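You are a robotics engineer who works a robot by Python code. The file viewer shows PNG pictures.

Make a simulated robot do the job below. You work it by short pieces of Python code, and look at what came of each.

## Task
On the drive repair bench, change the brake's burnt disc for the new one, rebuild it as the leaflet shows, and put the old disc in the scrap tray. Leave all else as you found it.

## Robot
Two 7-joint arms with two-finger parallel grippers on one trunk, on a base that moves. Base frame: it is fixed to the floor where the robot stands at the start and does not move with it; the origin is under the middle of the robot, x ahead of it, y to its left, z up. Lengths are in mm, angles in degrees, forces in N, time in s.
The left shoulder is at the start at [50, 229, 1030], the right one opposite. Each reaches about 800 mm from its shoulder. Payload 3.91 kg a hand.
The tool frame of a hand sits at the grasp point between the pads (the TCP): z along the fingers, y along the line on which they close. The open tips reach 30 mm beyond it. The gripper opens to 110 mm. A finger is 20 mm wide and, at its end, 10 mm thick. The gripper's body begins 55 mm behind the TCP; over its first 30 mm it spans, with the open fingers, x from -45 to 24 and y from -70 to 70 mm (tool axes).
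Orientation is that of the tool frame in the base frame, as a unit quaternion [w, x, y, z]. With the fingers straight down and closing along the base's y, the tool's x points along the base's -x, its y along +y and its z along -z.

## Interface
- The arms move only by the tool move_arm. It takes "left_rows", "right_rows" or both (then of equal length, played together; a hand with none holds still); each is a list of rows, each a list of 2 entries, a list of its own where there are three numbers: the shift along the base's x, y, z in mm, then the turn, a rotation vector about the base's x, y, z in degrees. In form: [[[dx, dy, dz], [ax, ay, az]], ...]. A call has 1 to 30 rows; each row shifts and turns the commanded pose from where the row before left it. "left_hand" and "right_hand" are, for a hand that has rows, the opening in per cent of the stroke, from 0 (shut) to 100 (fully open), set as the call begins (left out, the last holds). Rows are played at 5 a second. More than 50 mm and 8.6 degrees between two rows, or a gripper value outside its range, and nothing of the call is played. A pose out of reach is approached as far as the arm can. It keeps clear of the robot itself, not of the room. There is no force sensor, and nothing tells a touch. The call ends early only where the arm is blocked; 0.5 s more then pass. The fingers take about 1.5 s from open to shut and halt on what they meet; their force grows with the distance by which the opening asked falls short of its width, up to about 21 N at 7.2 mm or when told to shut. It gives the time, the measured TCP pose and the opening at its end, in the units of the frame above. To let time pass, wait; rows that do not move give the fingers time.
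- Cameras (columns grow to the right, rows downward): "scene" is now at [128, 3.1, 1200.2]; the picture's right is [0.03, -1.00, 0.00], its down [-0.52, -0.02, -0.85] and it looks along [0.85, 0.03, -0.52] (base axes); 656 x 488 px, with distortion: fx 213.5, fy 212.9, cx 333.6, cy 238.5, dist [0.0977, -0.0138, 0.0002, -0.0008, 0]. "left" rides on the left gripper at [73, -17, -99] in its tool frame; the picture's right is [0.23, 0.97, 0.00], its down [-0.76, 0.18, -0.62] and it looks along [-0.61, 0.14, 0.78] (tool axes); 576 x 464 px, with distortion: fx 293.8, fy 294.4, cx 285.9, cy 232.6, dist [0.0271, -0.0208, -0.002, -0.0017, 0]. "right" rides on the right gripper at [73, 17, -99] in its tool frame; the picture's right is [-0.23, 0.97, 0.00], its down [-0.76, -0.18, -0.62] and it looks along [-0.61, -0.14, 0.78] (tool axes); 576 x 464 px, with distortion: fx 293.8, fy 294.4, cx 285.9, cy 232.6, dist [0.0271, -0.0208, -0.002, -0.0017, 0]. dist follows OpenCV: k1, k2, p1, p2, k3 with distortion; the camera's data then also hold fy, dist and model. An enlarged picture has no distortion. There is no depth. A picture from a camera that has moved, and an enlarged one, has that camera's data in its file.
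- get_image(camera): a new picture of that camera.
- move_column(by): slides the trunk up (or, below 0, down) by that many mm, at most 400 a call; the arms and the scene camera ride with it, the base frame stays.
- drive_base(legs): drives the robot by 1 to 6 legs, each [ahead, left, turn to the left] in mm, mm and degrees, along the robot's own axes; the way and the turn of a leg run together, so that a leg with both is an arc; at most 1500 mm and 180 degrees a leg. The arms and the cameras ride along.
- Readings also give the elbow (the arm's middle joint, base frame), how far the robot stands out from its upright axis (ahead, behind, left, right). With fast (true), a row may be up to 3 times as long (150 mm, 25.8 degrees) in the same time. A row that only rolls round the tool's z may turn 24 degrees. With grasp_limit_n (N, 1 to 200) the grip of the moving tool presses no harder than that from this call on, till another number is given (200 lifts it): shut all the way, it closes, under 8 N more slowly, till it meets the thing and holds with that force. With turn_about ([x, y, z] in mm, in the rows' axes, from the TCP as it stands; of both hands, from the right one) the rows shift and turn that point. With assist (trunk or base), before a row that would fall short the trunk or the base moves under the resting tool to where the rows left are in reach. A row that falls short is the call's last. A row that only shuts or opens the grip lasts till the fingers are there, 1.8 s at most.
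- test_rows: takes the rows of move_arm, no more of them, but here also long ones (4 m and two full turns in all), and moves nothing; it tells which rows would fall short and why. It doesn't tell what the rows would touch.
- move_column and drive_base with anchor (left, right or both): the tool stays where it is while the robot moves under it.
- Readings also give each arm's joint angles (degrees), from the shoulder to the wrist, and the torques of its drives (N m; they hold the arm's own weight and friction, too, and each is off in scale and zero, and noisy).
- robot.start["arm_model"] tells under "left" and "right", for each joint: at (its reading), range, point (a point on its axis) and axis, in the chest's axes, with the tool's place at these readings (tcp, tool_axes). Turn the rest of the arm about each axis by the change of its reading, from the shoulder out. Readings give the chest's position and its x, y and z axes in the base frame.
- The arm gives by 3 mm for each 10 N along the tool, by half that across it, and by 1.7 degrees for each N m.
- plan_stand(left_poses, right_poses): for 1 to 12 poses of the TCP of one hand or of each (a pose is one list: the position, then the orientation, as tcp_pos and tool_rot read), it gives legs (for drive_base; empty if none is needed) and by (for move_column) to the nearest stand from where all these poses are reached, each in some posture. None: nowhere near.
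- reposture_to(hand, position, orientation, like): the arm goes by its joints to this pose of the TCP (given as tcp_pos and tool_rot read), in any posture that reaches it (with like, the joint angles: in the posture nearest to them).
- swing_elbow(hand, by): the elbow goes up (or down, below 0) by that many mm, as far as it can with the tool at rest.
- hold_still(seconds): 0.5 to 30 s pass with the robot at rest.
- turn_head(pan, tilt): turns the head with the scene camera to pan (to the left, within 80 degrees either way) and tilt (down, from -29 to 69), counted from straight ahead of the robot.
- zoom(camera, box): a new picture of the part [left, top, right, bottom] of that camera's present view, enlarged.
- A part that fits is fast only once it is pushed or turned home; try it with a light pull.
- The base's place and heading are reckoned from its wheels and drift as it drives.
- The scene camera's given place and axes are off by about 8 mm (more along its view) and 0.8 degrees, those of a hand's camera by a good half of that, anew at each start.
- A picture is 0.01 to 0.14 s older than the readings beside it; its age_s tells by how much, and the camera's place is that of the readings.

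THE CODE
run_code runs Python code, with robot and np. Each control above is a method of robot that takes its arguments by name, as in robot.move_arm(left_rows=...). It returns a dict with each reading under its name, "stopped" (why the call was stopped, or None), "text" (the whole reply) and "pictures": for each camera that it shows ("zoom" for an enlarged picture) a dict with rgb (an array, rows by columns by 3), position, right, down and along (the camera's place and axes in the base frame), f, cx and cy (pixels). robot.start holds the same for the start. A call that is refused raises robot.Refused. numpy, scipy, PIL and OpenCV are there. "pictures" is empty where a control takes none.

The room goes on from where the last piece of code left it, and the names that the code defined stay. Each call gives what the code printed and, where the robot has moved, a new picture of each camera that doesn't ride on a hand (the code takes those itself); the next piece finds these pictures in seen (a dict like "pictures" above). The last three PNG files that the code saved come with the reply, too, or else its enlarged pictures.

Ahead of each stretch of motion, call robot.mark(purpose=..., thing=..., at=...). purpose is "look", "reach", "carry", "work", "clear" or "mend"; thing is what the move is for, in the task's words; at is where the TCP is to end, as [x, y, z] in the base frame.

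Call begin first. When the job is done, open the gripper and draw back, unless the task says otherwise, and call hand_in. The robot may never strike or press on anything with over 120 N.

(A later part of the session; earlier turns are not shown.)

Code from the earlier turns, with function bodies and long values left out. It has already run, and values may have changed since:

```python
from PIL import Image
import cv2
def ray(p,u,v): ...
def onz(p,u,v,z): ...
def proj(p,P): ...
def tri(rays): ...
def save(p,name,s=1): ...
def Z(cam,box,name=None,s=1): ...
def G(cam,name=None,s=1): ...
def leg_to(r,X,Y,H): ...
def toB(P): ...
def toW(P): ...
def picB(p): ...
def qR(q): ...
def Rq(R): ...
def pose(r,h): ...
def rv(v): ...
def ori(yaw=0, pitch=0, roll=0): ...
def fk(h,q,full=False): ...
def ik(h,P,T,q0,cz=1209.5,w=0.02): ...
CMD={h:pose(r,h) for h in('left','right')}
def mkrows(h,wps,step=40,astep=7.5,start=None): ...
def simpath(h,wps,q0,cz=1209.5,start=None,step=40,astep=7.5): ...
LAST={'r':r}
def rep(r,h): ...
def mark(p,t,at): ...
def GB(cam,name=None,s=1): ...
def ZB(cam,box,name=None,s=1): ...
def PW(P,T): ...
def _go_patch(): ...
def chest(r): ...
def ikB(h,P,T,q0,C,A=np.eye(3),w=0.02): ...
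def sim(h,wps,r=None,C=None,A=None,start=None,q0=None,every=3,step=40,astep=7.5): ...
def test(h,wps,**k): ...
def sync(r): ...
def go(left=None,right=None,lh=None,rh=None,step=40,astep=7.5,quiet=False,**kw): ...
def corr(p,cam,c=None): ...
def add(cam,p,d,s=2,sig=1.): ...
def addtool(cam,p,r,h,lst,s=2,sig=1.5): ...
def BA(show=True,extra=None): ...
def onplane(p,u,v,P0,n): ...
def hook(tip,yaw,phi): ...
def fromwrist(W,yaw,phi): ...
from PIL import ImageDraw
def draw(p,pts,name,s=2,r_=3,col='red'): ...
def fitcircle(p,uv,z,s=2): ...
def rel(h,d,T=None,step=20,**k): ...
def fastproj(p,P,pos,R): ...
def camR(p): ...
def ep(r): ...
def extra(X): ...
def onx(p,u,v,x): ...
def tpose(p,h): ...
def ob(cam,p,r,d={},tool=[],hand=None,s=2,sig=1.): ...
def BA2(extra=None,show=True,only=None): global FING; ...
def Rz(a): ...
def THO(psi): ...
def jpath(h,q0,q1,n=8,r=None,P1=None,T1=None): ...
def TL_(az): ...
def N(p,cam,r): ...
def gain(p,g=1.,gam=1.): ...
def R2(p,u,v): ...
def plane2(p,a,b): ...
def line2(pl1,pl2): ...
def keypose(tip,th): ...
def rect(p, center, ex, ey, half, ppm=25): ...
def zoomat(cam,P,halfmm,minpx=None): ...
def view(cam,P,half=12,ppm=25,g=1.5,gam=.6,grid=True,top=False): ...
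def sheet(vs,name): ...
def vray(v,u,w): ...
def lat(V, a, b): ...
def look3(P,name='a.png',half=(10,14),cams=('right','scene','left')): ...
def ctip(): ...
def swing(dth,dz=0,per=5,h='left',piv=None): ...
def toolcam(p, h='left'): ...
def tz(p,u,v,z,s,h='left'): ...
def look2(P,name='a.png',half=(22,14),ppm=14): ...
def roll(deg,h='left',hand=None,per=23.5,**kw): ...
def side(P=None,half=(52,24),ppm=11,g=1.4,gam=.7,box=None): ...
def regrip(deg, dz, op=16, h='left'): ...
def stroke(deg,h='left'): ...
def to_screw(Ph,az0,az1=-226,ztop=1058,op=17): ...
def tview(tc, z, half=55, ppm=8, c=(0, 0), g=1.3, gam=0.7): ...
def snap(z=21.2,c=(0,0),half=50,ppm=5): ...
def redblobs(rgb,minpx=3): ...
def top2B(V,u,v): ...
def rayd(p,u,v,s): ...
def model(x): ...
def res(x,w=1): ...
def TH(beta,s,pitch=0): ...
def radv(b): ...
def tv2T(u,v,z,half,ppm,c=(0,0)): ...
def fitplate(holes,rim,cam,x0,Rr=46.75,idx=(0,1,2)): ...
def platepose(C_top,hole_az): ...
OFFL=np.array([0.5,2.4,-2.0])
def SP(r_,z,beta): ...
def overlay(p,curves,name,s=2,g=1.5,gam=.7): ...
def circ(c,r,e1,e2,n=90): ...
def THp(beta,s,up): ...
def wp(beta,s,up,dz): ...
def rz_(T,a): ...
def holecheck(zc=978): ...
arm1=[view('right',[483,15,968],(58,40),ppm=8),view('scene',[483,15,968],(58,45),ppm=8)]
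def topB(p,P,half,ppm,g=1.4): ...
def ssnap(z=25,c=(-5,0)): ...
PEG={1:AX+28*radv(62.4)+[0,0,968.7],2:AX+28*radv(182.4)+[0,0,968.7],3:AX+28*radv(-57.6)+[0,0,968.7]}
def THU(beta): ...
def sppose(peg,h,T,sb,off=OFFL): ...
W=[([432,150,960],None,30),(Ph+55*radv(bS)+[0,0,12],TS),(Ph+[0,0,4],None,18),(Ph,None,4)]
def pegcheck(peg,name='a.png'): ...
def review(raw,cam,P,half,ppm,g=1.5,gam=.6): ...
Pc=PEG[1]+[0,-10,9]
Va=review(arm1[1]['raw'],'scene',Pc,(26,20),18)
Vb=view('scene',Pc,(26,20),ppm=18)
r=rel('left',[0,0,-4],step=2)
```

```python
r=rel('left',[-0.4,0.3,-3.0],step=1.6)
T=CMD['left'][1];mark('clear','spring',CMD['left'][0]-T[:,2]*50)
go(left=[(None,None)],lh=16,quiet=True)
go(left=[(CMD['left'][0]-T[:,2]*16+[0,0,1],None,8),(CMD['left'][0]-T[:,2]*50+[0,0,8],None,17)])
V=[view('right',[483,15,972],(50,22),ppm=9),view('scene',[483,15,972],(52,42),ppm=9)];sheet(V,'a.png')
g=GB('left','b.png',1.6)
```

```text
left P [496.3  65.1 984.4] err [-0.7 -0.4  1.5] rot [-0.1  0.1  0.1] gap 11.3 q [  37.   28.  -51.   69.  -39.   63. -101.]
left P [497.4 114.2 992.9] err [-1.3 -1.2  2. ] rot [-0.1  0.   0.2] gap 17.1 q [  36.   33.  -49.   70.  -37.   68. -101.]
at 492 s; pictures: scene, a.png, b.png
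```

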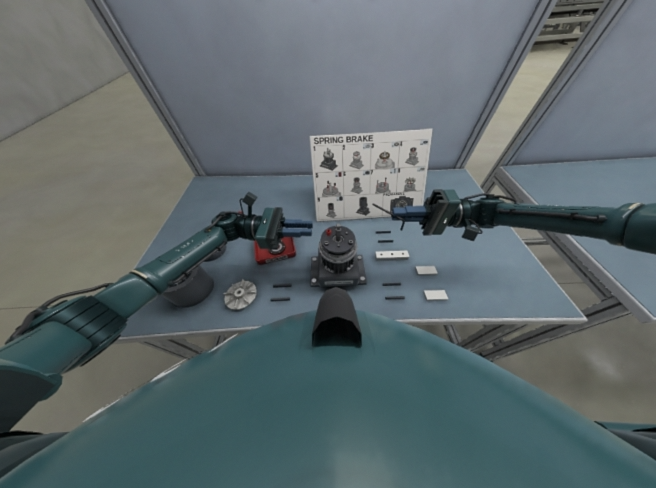

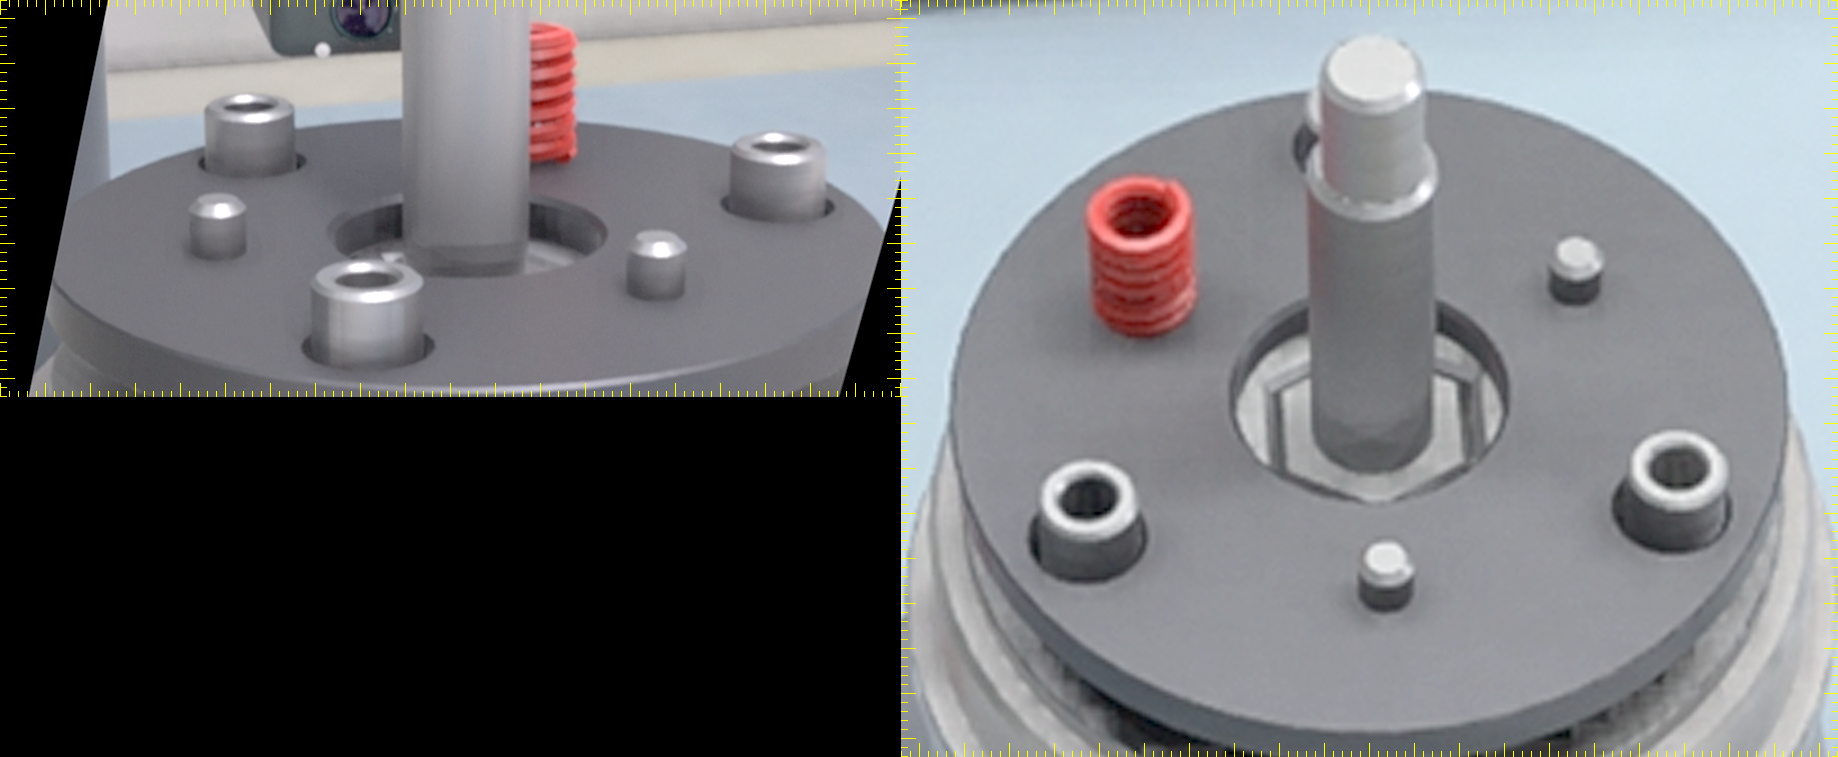

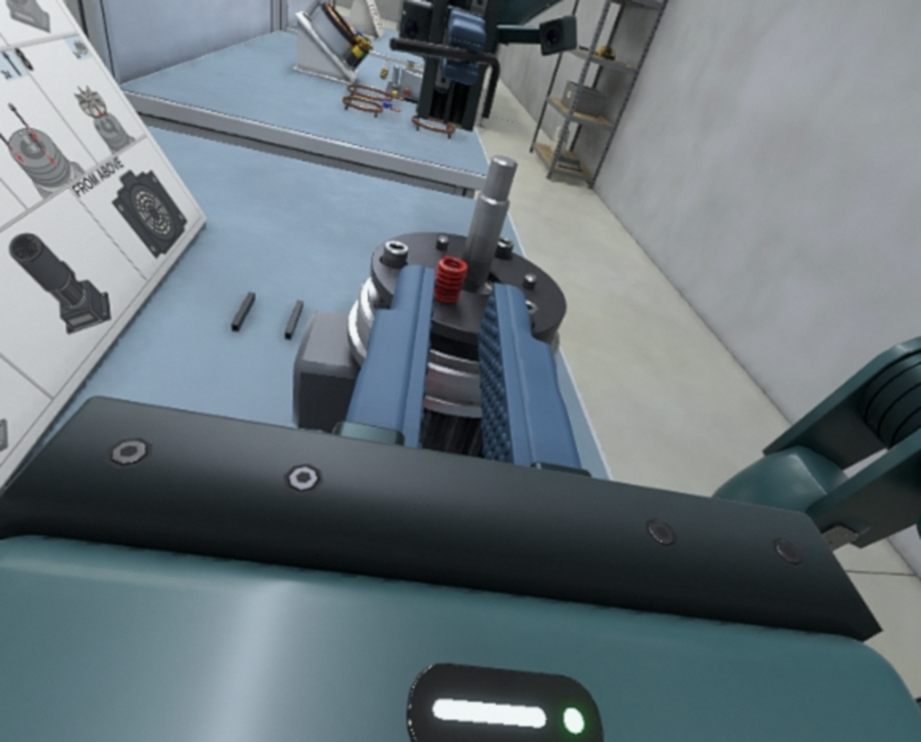

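```python
def scan(cam,nx=3,ny=3,zplane=6,skip=None):
    W,H=(656,488) if cam=='scene' else (576,464);out=[]
    for i in range(nx):
        for j in range(ny):
            box=[int(i*W/nx),int(j*H/ny),int((i+1)*W/nx),int((j+1)*H/ny)]
            p=corr(ZB(cam,box),cam)
            for c,a in redblobs(p['rgb'],2):
                print(cam,box,np.round(c),a,'bench',np.round(onz(p,c[0],c[1],807)),'floor',np.round(onz(p,c[0],c[1],6)))
scan('left')
def TP(yaw,p):  # fingers lean toward yaw by p, camera on top
    a=radv(yaw);z=np.sin(np.radians(p))*a+[0,0,-np.cos(np.radians(p))];x=np.cos(np.radians(p))*a+[0,0,np.sin(np.radians(p))];return np.stack([x,np.cross(z,x),z],1)
sp2=np.array([752.5,400.4,807.3])
C,A=chest(LAST['r']);q0=np.array(LAST['r']['left_joint angles'])
for dz in (0,-100,-200,-280):
  for yaw,p in ((71,45),(71,55),(60,45),(60,55),(50,45),(50,55)):
    T=TP(yaw,p);P=sp2-T@np.array([-7,0,26]);best=None
    for qi in ([70,30,-80,20,-60,60,30],[60,20,-30,20,-150,60,60],[70,30,-80,30,-100,40,30]):
        q,e=ikB('left',P,T,qi,C+[0,0,dz],A,w=0.002)
        if best is None or e<best[1]-.2: best=(q,e)
    print(dz,yaw,p,best[0].round(),round(best[1],1))
Image.fromarray(GB('scene')['rgb']).save('a.png')
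```

```text
left [0, 0, 192, 154] [195. 219.] 24 bench [ 984. -587.  807.] floor [ 2411. -3046.     6.]
left [0, 0, 192, 154] [ 74. 258.] 43 bench [ 990. -450.  807.] floor [ 2433. -2491.     6.]
left [0, 0, 192, 154] [ 46. 298.] 50 bench [ 960. -375.  807.] floor [ 2314. -2186.     6.]
left [0, 0, 192, 154] [106. 303.] 37 bench [ 933. -387.  807.] floor [ 2204. -2234.     6.]
left [192, 0, 384, 154] [64. 44.] 2 bench [ 1023. -2945.   807.] floor [  2571. -12629.      6.]
left [192, 0, 384, 154] [94. 68.] 2 bench [  885. -2550.   807.] floor [  2007. -11024.      6.]
left [192, 0, 384, 154] [93. 76.] 3 bench [  860. -2372.   807.] floor [  1906. -10302.      6.]
left [192, 0, 384, 154] [187. 172.] 67 bench [  576. -1440.   807.] floor [  752. -6516.     6.]
left [192, 0, 384, 154] [109. 179.] 10 bench [  675. -1228.   807.] floor [ 1155. -5650.     6.]
left [192, 0, 384, 154] [ 86. 183.] 2 bench [  698. -1161.   807.] floor [ 1248. -5382.     6.]
left [192, 0, 384, 154] [100. 185.] 3 bench [  680. -1173.   807.] floor [ 1175. -5427.     6.]
left [192, 0, 384, 154] [113. 188.] 3 bench [  662. -1175.   807.] floor [ 1104. -5437.     6.]
left [192, 0, 384, 154] [128. 193.] 4 bench [  640. -1167.   807.] floor [ 1014. -5405.     6.]
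left [192, 0, 384, 154] [133. 195.] 3 bench [  633. -1161.   807.] floor [  986. -5381.     6.]
left [192, 0, 384, 154] [110. 203.] 2 bench [  654. -1080.   807.] floor [ 1069. -5052.     6.]
left [192, 0, 384, 154] [267. 233.] 23 bench [  445. -1144.   807.] floor [  220. -5310.     6.]
left [192, 154, 384, 309] [267.  60.] 3142 bench [ 454. -300.  807.] floor [  256. -1880.     6.]
left [192, 154, 384, 309] [268.  34.] 2 bench [ 453. -338.  807.] floor [  253. -2035.     6.]
0 71 45 [  64.    6. -106.    8. -128.   44.  100.] 76.1
0 71 55 [  62.    5. -106.    8. -140.   45.  108.] 79.3
0 60 45 [  64.    7. -107.    8. -128.   39.   93.] 61.2
0 60 55 [  61.    5. -106.    8. -144.   40.  104.] 62.0
0 50 45 [  63.    8. -103.    8. -131.   34.   86.] 48.8
0 50 55 [  61.    6. -112.    8. -140.   34.  101.] 47.4
-100 71 45 [  74.    5. -126.    8. -105.   53.   94.] 46.1
-100 71 55 [  72.    3. -126.    8. -117.   54.  102.] 46.9
-100 60 45 [  73.    6. -119.    8. -111.   49.   85.] 29.4
-100 60 55 [  70.    4. -114.    8. -130.   50.   96.] 27.4
-100 50 45 [  72.    7. -109.    8. -119.   45.   76.] 15.3
-100 50 55 [  69.    5. -108.    8. -136.   44.   90.] 10.5
-200 71 45 [  82.    4. -117.    8. -110.   64.   86.] 28.3
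-200 71 55 [  80.    2. -126.    8. -113.   64.   94.] 26.3
-200 60 45 [  82.    5. -117.    8. -108.   59.   77.] 10.9
-200 60 55 [  80.    3. -124.    8. -114.   59.   87.] 5.6
-200 50 45 [  85.   13. -118.   22. -110.   57.   77.] 0.0
-200 50 55 [  85.   16. -117.   34. -129.   59.   93.] 0.0
-280 71 45 [  88.    5.  -90.    8. -135.   72.   80.] 22.5
-280 71 55 [  86.    2. -102.    8. -134.   71.   86.] 18.1
-280 60 45 [  88.    5.  -92.    8. -130.   68.   71.] 5.0
-280 60 55 [  91.    8. -123.   21. -115.   67.   87.] 0.0
-280 50 45 [  94.   17. -114.   31. -112.   64.   75.] 0.0
-280 50 55 [  93.   21. -113.   43. -129.   66.   88.] 0.0
at 492 s; pictures: a.png
```

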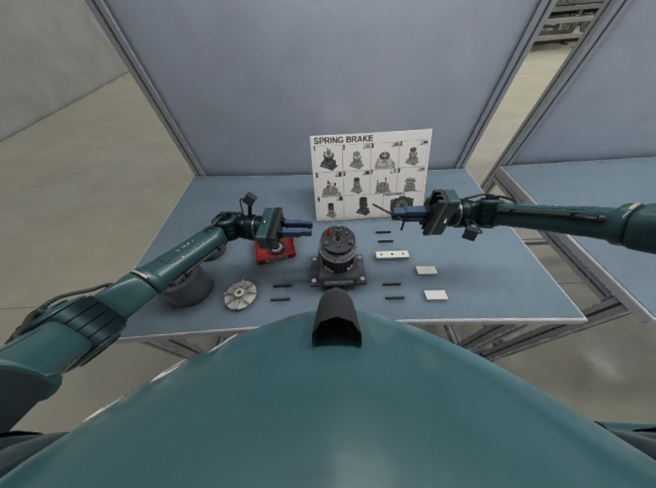

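```python
def redloose(rgb,minpx=3):
    a=cv2.GaussianBlur(rgb,(0,0),0.8).astype(float);d=a[...,0]-np.maximum(a[...,1],a[...,2])
    m=(d>16)&(a[...,0]>1.3*a[...,1])&(np.abs(a[...,1]-a[...,2])<0.5*d+4)
    n,lab,st,c=cv2.connectedComponentsWithStats(m.astype(np.uint8))
    return [(c[i],st[i,4],d[lab==i].max()) for i in range(1,n) if st[i,4]>=minpx]
def scan2(cam,n=6,name='a.png',rng=(0,1,0,1),ignore=True):
    W,H=(656,488) if cam=='scene' else (576,464);th=[];out=[]
    for i in range(n):
        for j in range(n):
            if not(rng[0]<=(i+.5)/n<=rng[1] and rng[2]<=(j+.5)/n<=rng[3]): continue
            box=[int(i*W/n),int(j*H/n),int((i+1)*W/n),int((j+1)*H/n)]
            p=corr(ZB(cam,box),cam)
            for c,a,dm in redloose(p['rgb']):
                if a>2500: continue
                B=onz(p,c[0],c[1],807);F=onz(p,c[0],c[1],6)
                if np.linalg.norm(F[:2])>4000: continue
                u,v=int(c[0]),int(c[1]);im=np.pad(p['rgb'],((30,30),(30,30),(0,0)))[v:v+60,u:u+60]
                I=Image.fromarray(im).resize((150,150),Image.LANCZOS);ImageDraw.Draw(I).text((2,2),str(len(th)),fill='yellow');th.append(I)
                out.append((p,c));print(len(th)-1,box,np.round(c),a,round(dm),'bench',np.round(B[:2]),'floor',np.round(F[:2]))
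    if th:
        I=Image.new('RGB',(150*min(10,len(th)),150*((len(th)+9)//10)))
        for k,t in enumerate(th): I.paste(t,(150*(k%10),150*(k//10)))
        I.save(name)
    return out
o=scan2('scene',rng=(0,1,0.2,1))
```

```text
0 [218, 162, 328, 244] [652. 118.] 72 33 bench [958.  51.] floor [2070.   86.]
1 [218, 162, 328, 244] [649. 152.] 167 89 bench [915.  52.] floor [1973.   89.]
2 [218, 162, 328, 244] [132. 299.] 216 102 bench [757. 403.] floor [1604.  904.]
3 [218, 162, 328, 244] [647. 417.] 636 115 bench [647.  49.] floor [1349.   82.]
4 [218, 162, 328, 244] [218. 478.] 318 92 bench [599. 308.] floor [1239.  684.]
5 [218, 244, 328, 325] [356.  17.] 172 61 bench [579. 221.] floor [1192.  482.]
6 [218, 244, 328, 325] [368.  52.] 4 17 bench [554. 211.] floor [1133.  457.]
7 [328, 81, 437, 162] [514. 413.] 60 100 bench [1221. -397.] floor [2681. -954.]
8 [328, 81, 437, 162] [174. 434.] 56 100 bench [1189.  -95.] floor [2608. -252.]
9 [328, 81, 437, 162] [343. 461.] 90 95 bench [1144. -235.] floor [2503. -578.]
10 [328, 162, 437, 244] [78. 72.] 377 58 bench [1020.   -4.] floor [2215.  -41.]
11 [328, 162, 437, 244] [177. 112.] 63 94 bench [965. -80.] floor [2088. -219.]
12 [328, 162, 437, 244] [  9. 114.] 29 27 bench [963.  52.] floor [2083.   88.]
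13 [328, 162, 437, 244] [348. 125.] 70 88 bench [ 947. -212.] floor [2045. -523.]
14 [328, 162, 437, 244] [ 10. 123.] 31 34 bench [952.  51.] floor [2056.   86.]
15 [328, 162, 437, 244] [492. 127.] 49 86 bench [ 943. -322.] floor [2037. -780.]
16 [328, 162, 437, 244] [ 49. 127.] 33 29 bench [946.  21.] floor [2044.   16.]
17 [328, 162, 437, 244] [302. 130.] 6 32 bench [ 940. -175.] floor [2030. -438.]
18 [328, 162, 437, 244] [ 49. 135.] 29 30 bench [936.  20.] floor [2020.   15.]
19 [328, 162, 437, 244] [  7. 152.] 165 87 bench [915.  52.] floor [1971.   89.]
20 [328, 162, 437, 244] [302. 143.] 43 86 bench [ 925. -173.] floor [1994. -434.]
21 [328, 162, 437, 244] [343. 154.] 60 85 bench [ 911. -202.] floor [1963. -502.]
22 [328, 162, 437, 244] [ 49. 154.] 52 84 bench [913.  21.] floor [1966.   16.]
23 [328, 162, 437, 244] [ 23. 268.] 55 84 bench [785.  39.] floor [1669.   58.]
24 [328, 162, 437, 244] [ 11. 418.] 914 108 bench [646.  46.] floor [1348.   74.]
at 492 s; pictures: a.png
```

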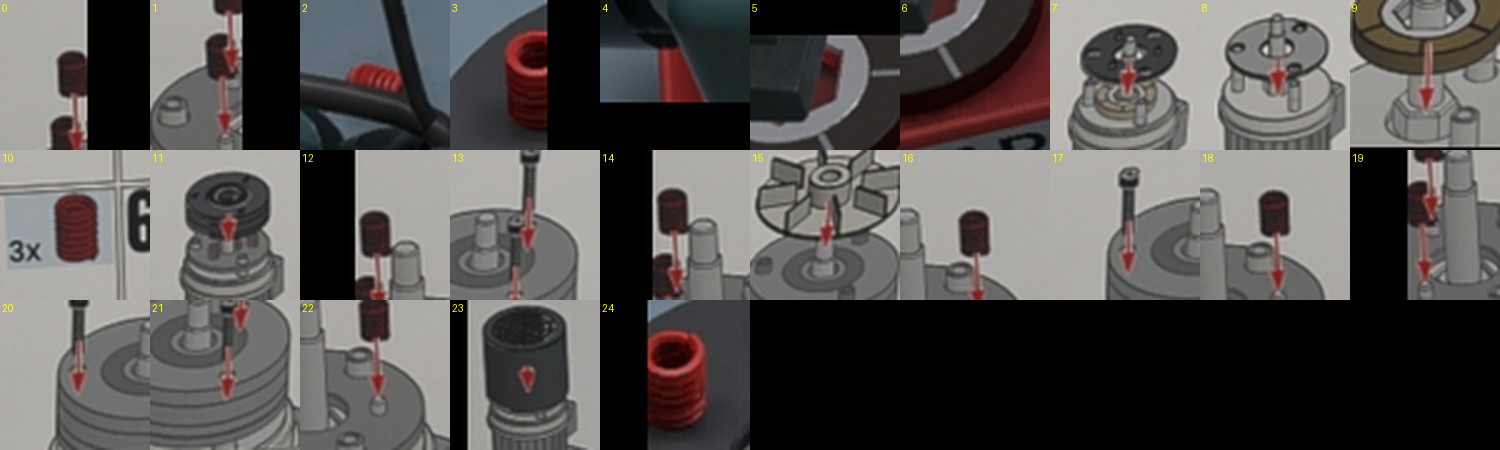

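```python
for dz in (0,-40,-80,-120):
  for yaw,p in ((-19,50),(-19,58),(-12,58)):
    T=TP(yaw,p);P=sp2-T@np.array([-6,0,25]);best=None
    for qi in ([70,30,-80,20,-60,60,30],[60,20,-30,20,-150,60,60],[70,30,-80,30,-100,40,30],[50,20,-50,20,-50,-30,-50]):
        q,e=ikB('left',P,T,qi,C+[0,0,dz],A,w=0.002)
        if best is None or e<best[1]-.2: best=(q,e)
    print(dz,yaw,p,P.round(),best[0].round(),round(best[1],1))
```

```text
0 -19 50 [738. 405. 828.] [ 58.  20. -69.   8. -45.  24. -77.] 39.8
0 -19 58 [735. 406. 826.] [ 54.  19. -43.   8. -53.  24. -93.] 39.5
0 -12 58 [735. 404. 826.] [ 54.  18. -39.   8. -57.  19. -90.] 31.2
-40 -19 50 [738. 405. 828.] [ 61.  21. -66.   8. -53.  28. -73.] 23.3
-40 -19 58 [735. 406. 826.] [ 58.  21. -53.   8. -47.  28. -89.] 21.8
-40 -12 58 [735. 404. 826.] [ 57.  20. -52.   8. -48.  22. -85.] 12.7
-80 -19 50 [738. 405. 828.] [ 65.  22. -65.   8. -58.  33. -68.] 9.1
-80 -19 58 [735. 406. 826.] [ 61.  22. -53.   8. -52.  32. -84.] 6.4
-80 -12 58 [735. 404. 826.] [ 57.  26. -57.  21. -61.  22. -65.] 0.0
-120 -19 50 [738. 405. 828.] [ 67.  28. -70.  19. -64.  35. -56.] 0.0
-120 -19 58 [735. 406. 826.] [ 60.  31. -59.  26. -62.  29. -64.] 0.0
-120 -12 58 [735. 404. 826.] [ 60.  35. -68.  37. -73.  19. -40.] 0.0
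at 492 s; pictures: none, as the robot has not moved
```

```python
T2=TP(-17,56);P2=sp2-T2@np.array([-6,0,25])+OFFL
W=[([540,190,1030],TP(-70,85)),([650,300,1070],TP(-40,75)),([675,415,1050],T2)]
test('left',W)
q,e=ikB('right',*CMD['right'],LAST['r']['right_joint angles'],C+[0,0,-150],A);print(q.round(),e)
mark('mend','far spring',P2)
go(left=W[:2],lh=22,astep=8)
g=GB('left','a.png',1.6);o=scan2('left',4,'c.png',rng=(0,1,0,.7))
go(left=W[2:],astep=8)
g=GB('left','b.png',1.6)
```

```text
every row is in reach
[  96.   59. -112.   89.   13.   63.  161.] 0.006778406488369001
left P [ 651.8  298.9 1073.5] err [ 1.8 -1.1  3.5] rot [-0.2  0.2  0.1] gap 24.3 q [ 51.  54. -56.  78. -50.  24. -65.]
0 [288, 0, 432, 116] [442. 285.] 65 94 bench [1113. -562.] floor [ 2235. -2598.]
1 [288, 0, 432, 116] [572. 290.] 47 36 bench [1078. -704.] floor [ 2125. -3050.]
2 [288, 0, 432, 116] [569. 314.] 34 75 bench [1051. -661.] floor [ 2037. -2915.]
3 [288, 116, 432, 232] [336.  40.] 628 57 bench [ 932. -242.] floor [ 1657. -1576.]
4 [288, 116, 432, 232] [552.  50.] 45 66 bench [ 872. -398.] floor [ 1466. -2073.]
5 [288, 116, 432, 232] [423.  74.] 79 83 bench [ 886. -277.] floor [ 1512. -1686.]
6 [288, 116, 432, 232] [517.  83.] 32 62 bench [ 857. -339.] floor [ 1418. -1884.]
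7 [288, 116, 432, 232] [544.  90.] 32 62 bench [ 845. -353.] floor [ 1380. -1930.]
8 [288, 116, 432, 232] [257. 132.] 17 22 bench [ 885. -127.] floor [ 1507. -1208.]
9 [288, 116, 432, 232] [260. 145.] 118 33 bench [ 876. -121.] floor [ 1478. -1187.]
10 [288, 116, 432, 232] [299. 138.] 12 20 bench [ 872. -148.] floor [ 1466. -1275.]
11 [288, 116, 432, 232] [301. 144.] 47 29 bench [ 868. -146.] floor [ 1452. -1267.]
12 [288, 116, 432, 232] [301. 157.] 47 28 bench [ 860. -137.] floor [ 1427. -1240.]
13 [288, 116, 432, 232] [256. 189.] 189 86 bench [850. -93.] floor [ 1397. -1099.]
14 [288, 116, 432, 232] [299. 187.] 75 83 bench [ 842. -119.] floor [ 1371. -1180.]
15 [288, 116, 432, 232] [252. 178.] 10 21 bench [858. -97.] floor [ 1421. -1111.]
16 [288, 116, 432, 232] [254. 230.] 64 84 bench [827. -70.] floor [ 1324. -1024.]
17 [288, 116, 432, 232] [267. 378.] 63 78 bench [753.  -6.] floor [1086. -821.]
18 [432, 116, 576, 232] [69. 16.] 27 48 bench [ 874. -516.] floor [ 1473. -2450.]
left P [ 675.5  414.1 1052.7] err [ 0.5 -0.9  2.7] rot [-0.1 -0.1  0.3] gap 24.3 q [ 78.  58. -91.  71. -83.  21. -11.]
at 495 s; pictures: scene, a.png, c.png, b.png
```

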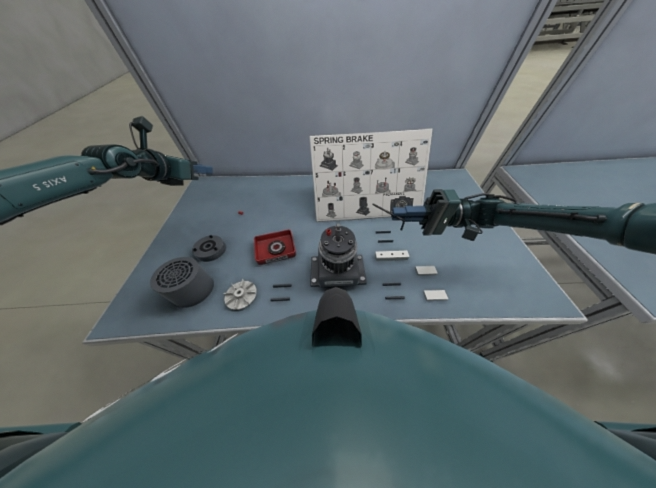

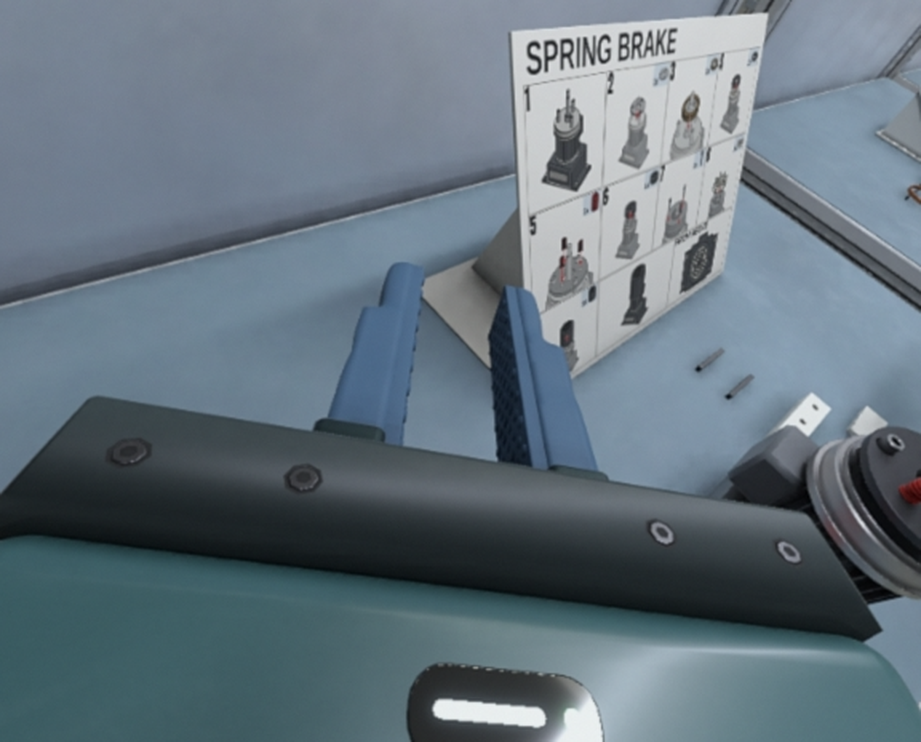

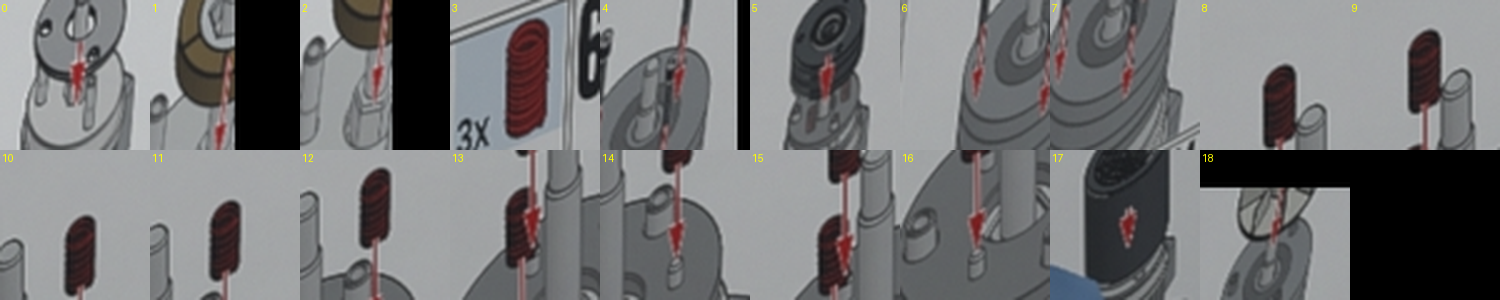

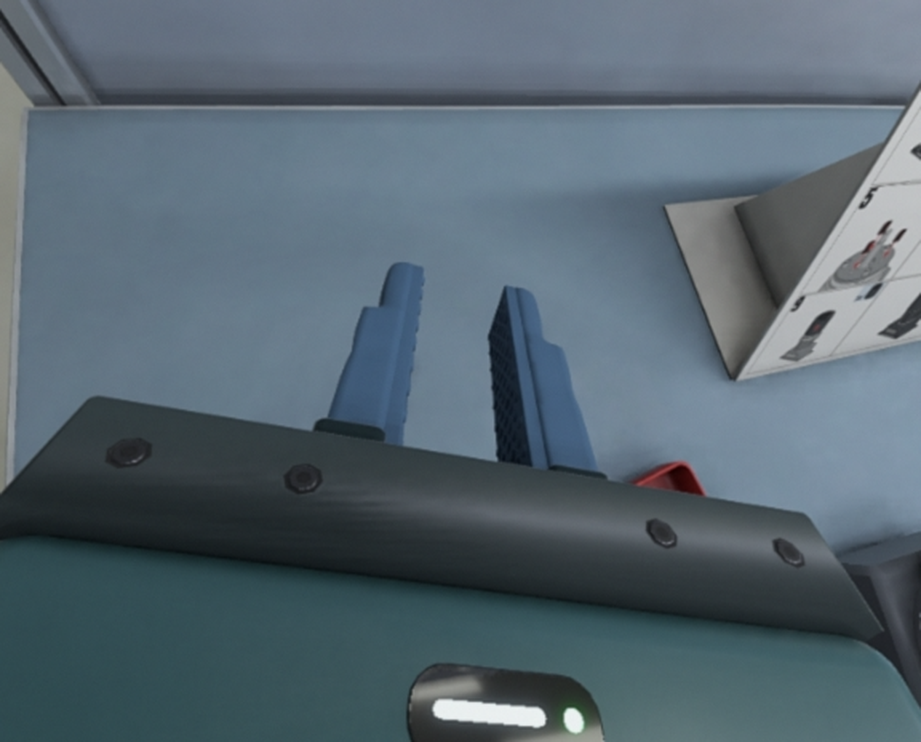

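```python
r=robot.move_column(by=-150,anchor='right');print(r['stopped'],[l for l in r['text'].split('\n') if l.startswith(('stands','trunk','chest p'))])
LAST['r']=r;CMD['left']=(CMD['left'][0]+[0,0,-150],CMD['left'][1]);rep(r,'left');rep(r,'right');print(chest(r)[0])
test('left',[(P2+[0,0,14],None),(P2,None)])
r=go(left=[(P2+[-12,3,38],None,25),(P2+[0,0,15],None,13)])
zl=ZB('left',[215,110,365,235],'b.png',1.6);tc=toolcam(zl)
V=[view('scene',sp2+[0,0,8],(40,30),ppm=12)];sheet(V,'a.png')
```

```text
None ['trunk travel left (down, up): [-337.0, 166.0]', 'stands out: [701.0, 295.0, 541.0, 551.0]', 'chest position: [1220.0, -474.3, 1116.0]']
left P [675.1 413.7 903.3] err [ 0.1 -1.3  3.3] rot [-0.2  0.1  0.1] gap 24.3 q [ 79.  58. -92.  71. -82.  21. -11.]
right P [ 500.6 -148.  1042.1] err [0.6 2.  2.1] rot [-0.1  0.1 -0. ] gap 4.9 q [  97.   59. -113.   89.   13.   62.  161.]
[  11.7   23.3 1116. ]
every row is in reach
left P [738.1 406.8 842.3] err [ 1.7 -1.1  3. ] rot [-0.2 -0.   0. ] gap 24.3 q [ 68.  39. -77.  40. -65.  25. -42.]
at 500 s; pictures: scene, b.png, a.png
```

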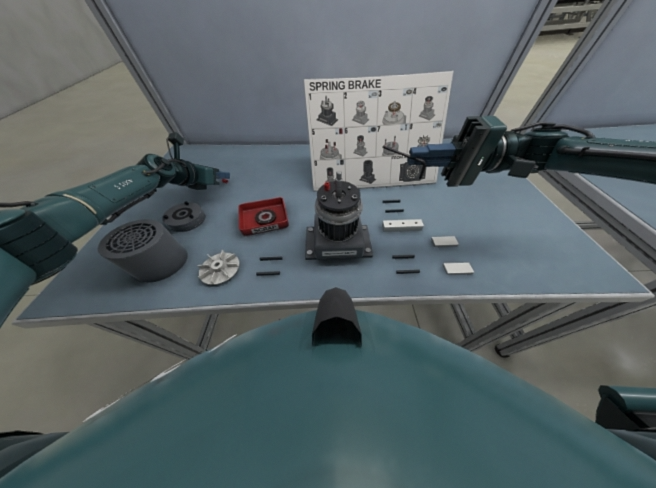

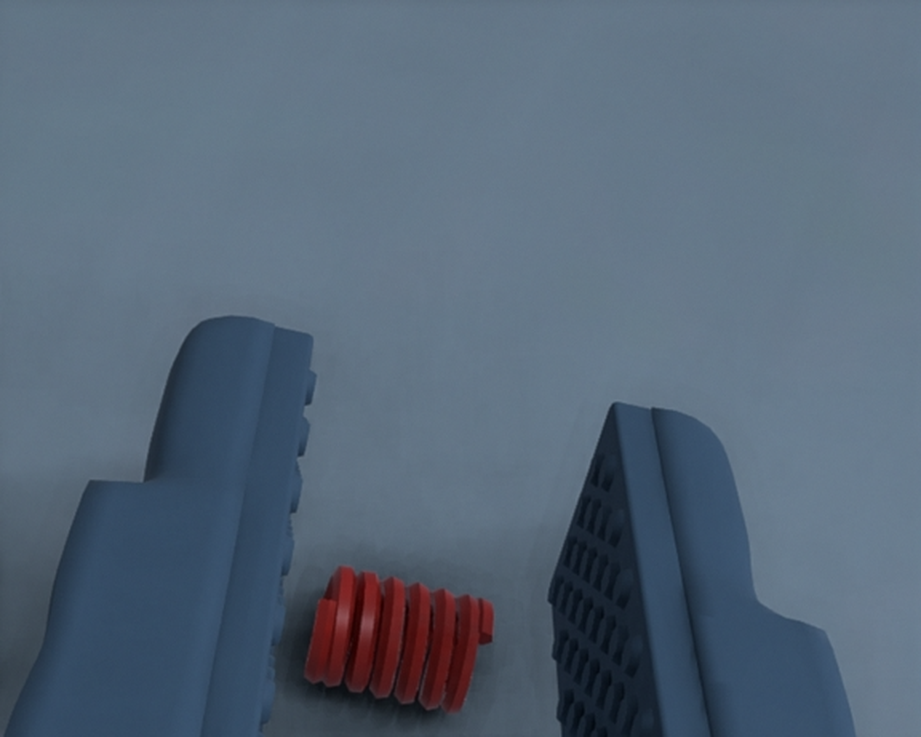

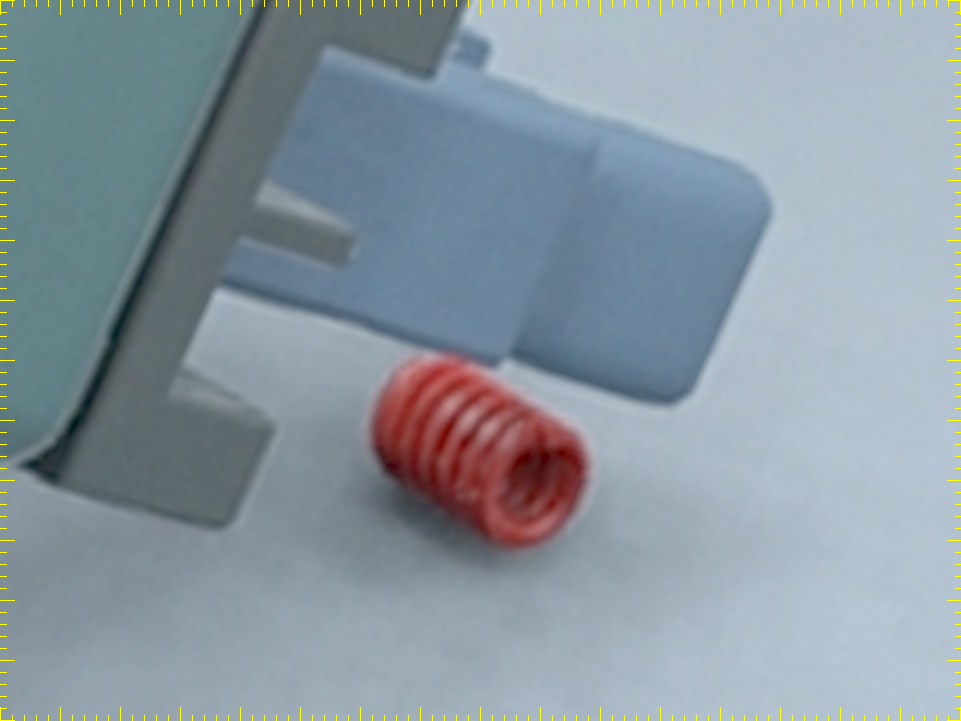

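```python
T=CMD['left'][1];dn=T.T@np.array([0,0,-1.])
def tray(p,u,v,s):
    u=(u-(s-1)/2)/s;v=(v-(s-1)/2)/s;d=np.array(p['along'])+np.array(p['right'])*(u-p['cx'])/p['f']+np.array(p['down'])*(v-p['cy'])/p['f'];return d/np.linalg.norm(d)
def atdepth(p,u,v,s,h,dn): # point on the ray that lies h below the TCP
    d=tray(p,u,v,s);o=p['position'];return o+d*(h-o@dn)/(d@dn)
for h in (30,33,36,39):
    pts=[atdepth(tc,u,v,1.6,h,dn) for u,v in [(324,626),(471,656),(404,580),(383,698)]]
    c=(pts[0]+pts[1])/2;print(h,'c',c,'L',np.linalg.norm(pts[0]-pts[1]).round(1),'D',np.linalg.norm(pts[2]-pts[3]).round(1),'dir',((pts[1]-pts[0])/np.linalg.norm(pts[1]-pts[0])).round(2),'B',tpose(zl,'left')[0]+T@c)
print('scene',V[0]['P']+(481-480)/12*V[0]['ex']+(360-451)/12*V[0]['ey'])
ps=corr(V[0]['raw'],'scene');Pt,Tt=tpose(zl,'left')
K=[Pt+Tt@np.array([x_,y_,z_]) for y_ in(12.6,22.6) for x_,z_ in[(-10,30),(10,30),(-10,8),(10,8)]]
for k in K:
    d=k-V[0]['pos'];t=(V[0]['P']-V[0]['pos'])@V[0]['d']/(d@V[0]['d']);q=V[0]['pos']+t*d-V[0]['P'];print(round(480+12*q@V[0]['ex']),round(360-12*q@V[0]['ey']),end=' | ')
q=V[0]['P']+(481-480)/12*V[0]['ex']+(360-451)/12*V[0]['ey'];d=q-V[0]['pos']
for z in (805,807,809): print(z,V[0]['pos']+d*(z-V[0]['pos'][2])/d[2])
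```

```text
30 c [-17.5   0.3  27.7] L 13.9 D 11.8 dir [-0.  1. -0.] B [751.  404.1 812.5]
33 c [-19.3   0.7  30.4] L 14.2 D 12.0 dir [-0.  1. -0.] B [752.  403.4 809.5]
36 c [-21.2   1.   33. ] L 14.4 D 12.3 dir [-0.  1. -0.] B [753.  402.8 806.5]
39 c [-23.    1.4  35.6] L 14.7 D 12.5 dir [-0.  1. -0.] B [754.  402.1 803.5]
scene [749.2 398.3 808.8]
587 364 | 687 145 | 423 313 | 525 90 | 670 411 | 771 190 | 507 360 | 609 135 | 805 [754.5 401.5 805. ]
807 [751.7 399.8 807. ]
809 [748.9 398.2 809. ]
at 500 s; pictures: none, as the robot has not moved
```

```python
P=CMD['left'][0];d=-2.6*radv(-17)+T[:,1]*1.0
r=go(left=[(P+d+[0,0,-8],None,8),(P+d+[0,0,-15.2],None,3.6)]);print(r['left_joint torques'])
def lz(): return dict(I=Image.fromarray(ZB('left',[225,120,355,225])['rgb']))
TVW=[lz()]
r=go(left=[(None,None)],lh=9);TVW.append(lz())
r=go(left=[(CMD['left'][0]+[-2,0,10],None,5),(CMD['left'][0]+[-25,0,45],None,20)]);TVW.append(lz());sheet(TVW,'b.png')
```

```text
left P [734.2 405.1 827.3] err [ 0.6 -2.6  3.2] rot [-0.2  0.1  0.2] gap 24.3 q [ 66.  38. -76.  38. -64.  25. -45.]
[18.06, 3.75, 3.24, 1.24, 0.37, -0.6, 0.02]
left P [734.2 405.2 827.2] err [ 0.6 -2.5  3.1] rot [-0.1  0.   0. ] gap 16.8 q [ 66.  38. -76.  38. -64.  25. -45.]
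left P [707.6 406.5 870.5] err [-1.  -1.2  1.4] rot [-0.1 -0.1  0.1] gap 16.8 q [ 73.  49. -87.  57. -74.  21. -24.]
at 503 s; pictures: scene, b.png
```

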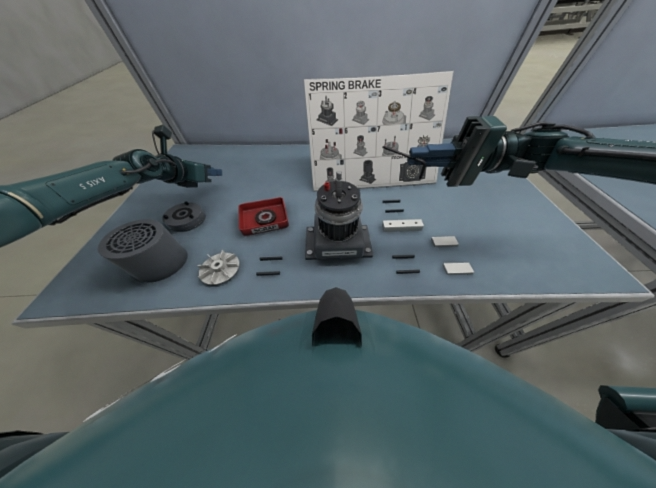

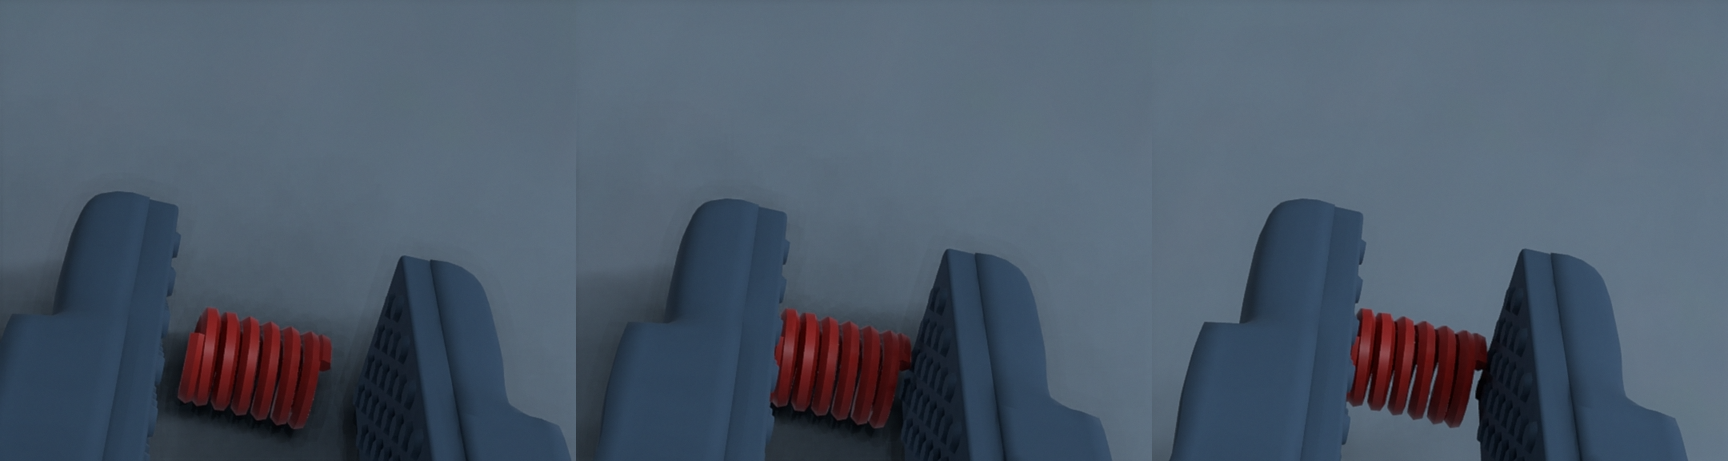

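```python
C,A=chest(LAST['r'])
sb=np.array([-16.7,0,25.])
for dz in (0,75,150):
  for b in (48,52,56,60):
    T=THU(b);P=sppose(3,2,T,sb);best=None
    for qi in ([37,29,-51,71,-39,63,-100],[70,30,-80,40,-20,90,-110],[60,20,-70,30,-30,100,-110]):
        q,e=ikB('left',P,T,qi,C+[0,0,dz],A,w=0.002)
        if best is None or e<best[1]-.2: best=(q,e)
    pts=fk('left',best[0],True)[2]+C+[0,0,dz]
    print(dz,b,P.round(),best[0].round(),round(best[1],1),pts[3].round())
```

```text
0 48 [515.  12. 985.] [ 70.   1. -57.  26. -39. 112. -95.] 0.0 [ 358.  240. 1022.]
0 52 [514.  13. 985.] [ 67.   6. -57.  37. -38. 104. -92.] 0.0 [ 351.  270. 1005.]
0 56 [512.  14. 985.] [ 64.  10. -56.  45. -37.  97. -89.] 0.0 [344. 292. 993.]
0 60 [511.  15. 985.] [ 62.  14. -56.  52. -37.  91. -87.] 0.0 [337. 311. 984.]
75 48 [515.  12. 985.] [  70.   -5.  -80.    8.  -24.  115. -111.] 9.4 [ 351.  204. 1089.]
75 52 [514.  13. 985.] [  68.   -5.  -59.    8.  -44.  114. -109.] 0.6 [ 351.  206. 1087.]
75 56 [512.  14. 985.] [  62.    5.  -58.   30.  -41.  103. -101.] 0.0 [ 341.  260. 1054.]
75 60 [511.  15. 985.] [ 59.   9. -57.  40. -40.  96. -98.] 0.0 [ 331.  286. 1040.]
150 48 [515.  12. 985.] [  65.   -4.  -94.    8.  -15.  109. -118.] 29.5 [ 339.  209. 1134.]
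150 52 [514.  13. 985.] [  64.   -4.  -91.    8.  -16.  108. -118.] 21.0 [ 338.  211. 1131.]
150 56 [512.  14. 985.] [  63.   -4.  -87.    8.  -18.  107. -118.] 12.5 [ 337.  213. 1128.]
150 60 [511.  15. 985.] [  62.   -3.  -75.    8.  -28.  106. -117.] 4.0 [ 336.  215. 1125.]
at 503 s; pictures: none, as the robot has not moved
```

```python
Tv=TL_(-17);spt=np.array([-6.7,0,26.])
sp2b=np.array([518,342,807.]);Pd=np.r_[(sp2b-Tv@spt)[:2]+OFFL[:2],829.3]
mark('mend','far spring',Pd)
W=[([640,385,895],TP(-17,32)),(Pd+[8,4,45],Tv),(Pd+[0,0,12],None,18),(Pd+[0,0,2],None,5)]
test('left',W)
r=go(left=W,astep=7.5)
TVW=[ssnap(26)]
r=rel('left',[0,0,-1.8]);print(r['left_joint torques']);TVW.append(ssnap(26));sheet(TVW,'b.png')
V=[view('scene',sp2b+[0,0,5],(35,25),ppm=14)];sheet(V,'a.png')
```

```text
every row is in reach
left P [525.4 341.5 834.6] err [ 0.5 -1.   3.3] rot [-0.1  0.1  0. ] gap 16.7 q [  90.   50. -108.   83.  -88.   73.   16.]
left P [524.3 343.5 833.4] err [-0.6  1.   3.9] rot [-0.1  0.1  0. ] gap 16.7 q [  90.   50. -108.   83.  -88.   72.   16.]
[15.15, 0.36, 4.68, -0.57, 0.07, -0.14, 0.12]
at 507 s; pictures: scene, b.png, a.png
```

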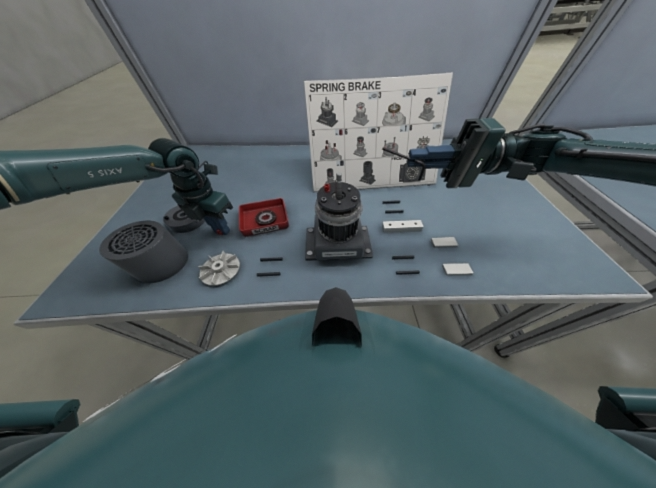

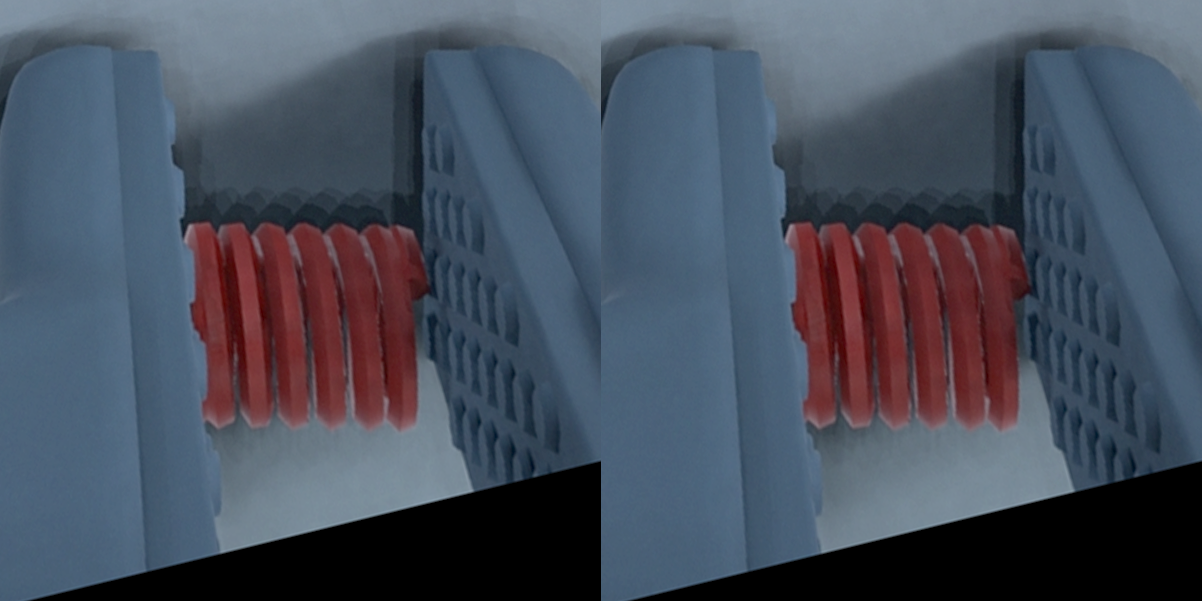

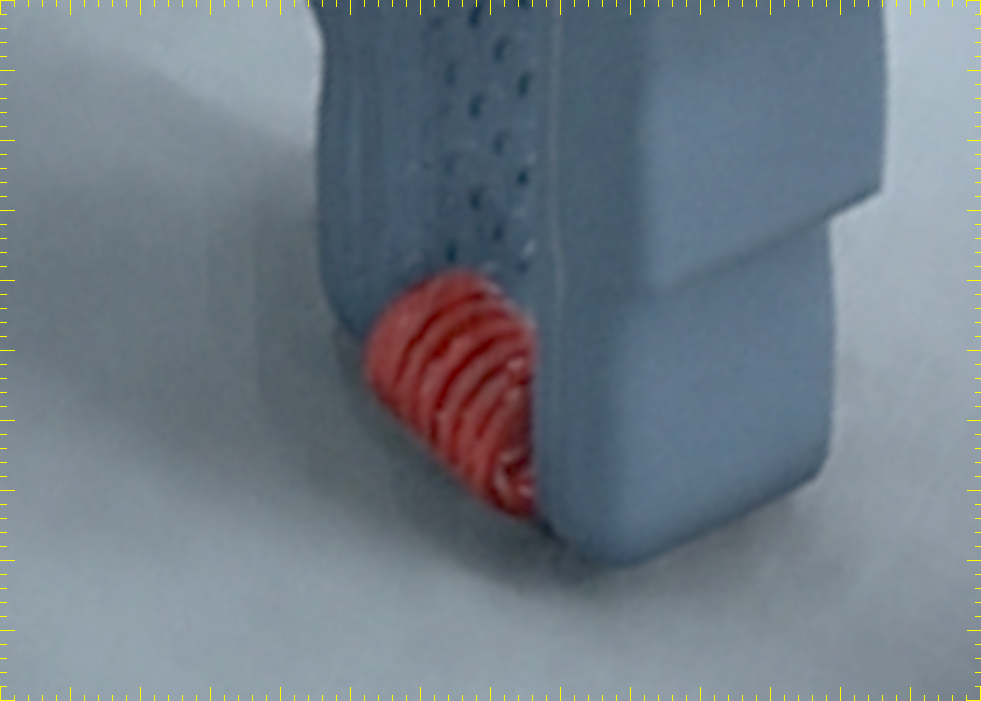

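```python
go(left=[(None,None)],lh=20,quiet=True)
c2=CMD['left'][0]+Tv@np.array([-6.7,0,0]);zb=CMD['left'][0][2]
go(left=[(CMD['left'][0]+[0,0,17],None,9)],quiet=True)
Tv2=TL_(-107);Pk=c2+Tv2@np.array([8.5,0,0])
r=go(left=[(Pk+[0,0,17],TL_(-33))],lh=13,quiet=True,astep=8.2);roll(-74)
zl=ZB('left',[220,110,350,215]);tc=toolcam(zl)
Image.fromarray(tview(tc,42,half=28,ppm=16,c=(-5,0))).save('b.png')
```

```text
at 510 s; pictures: scene, b.png
```

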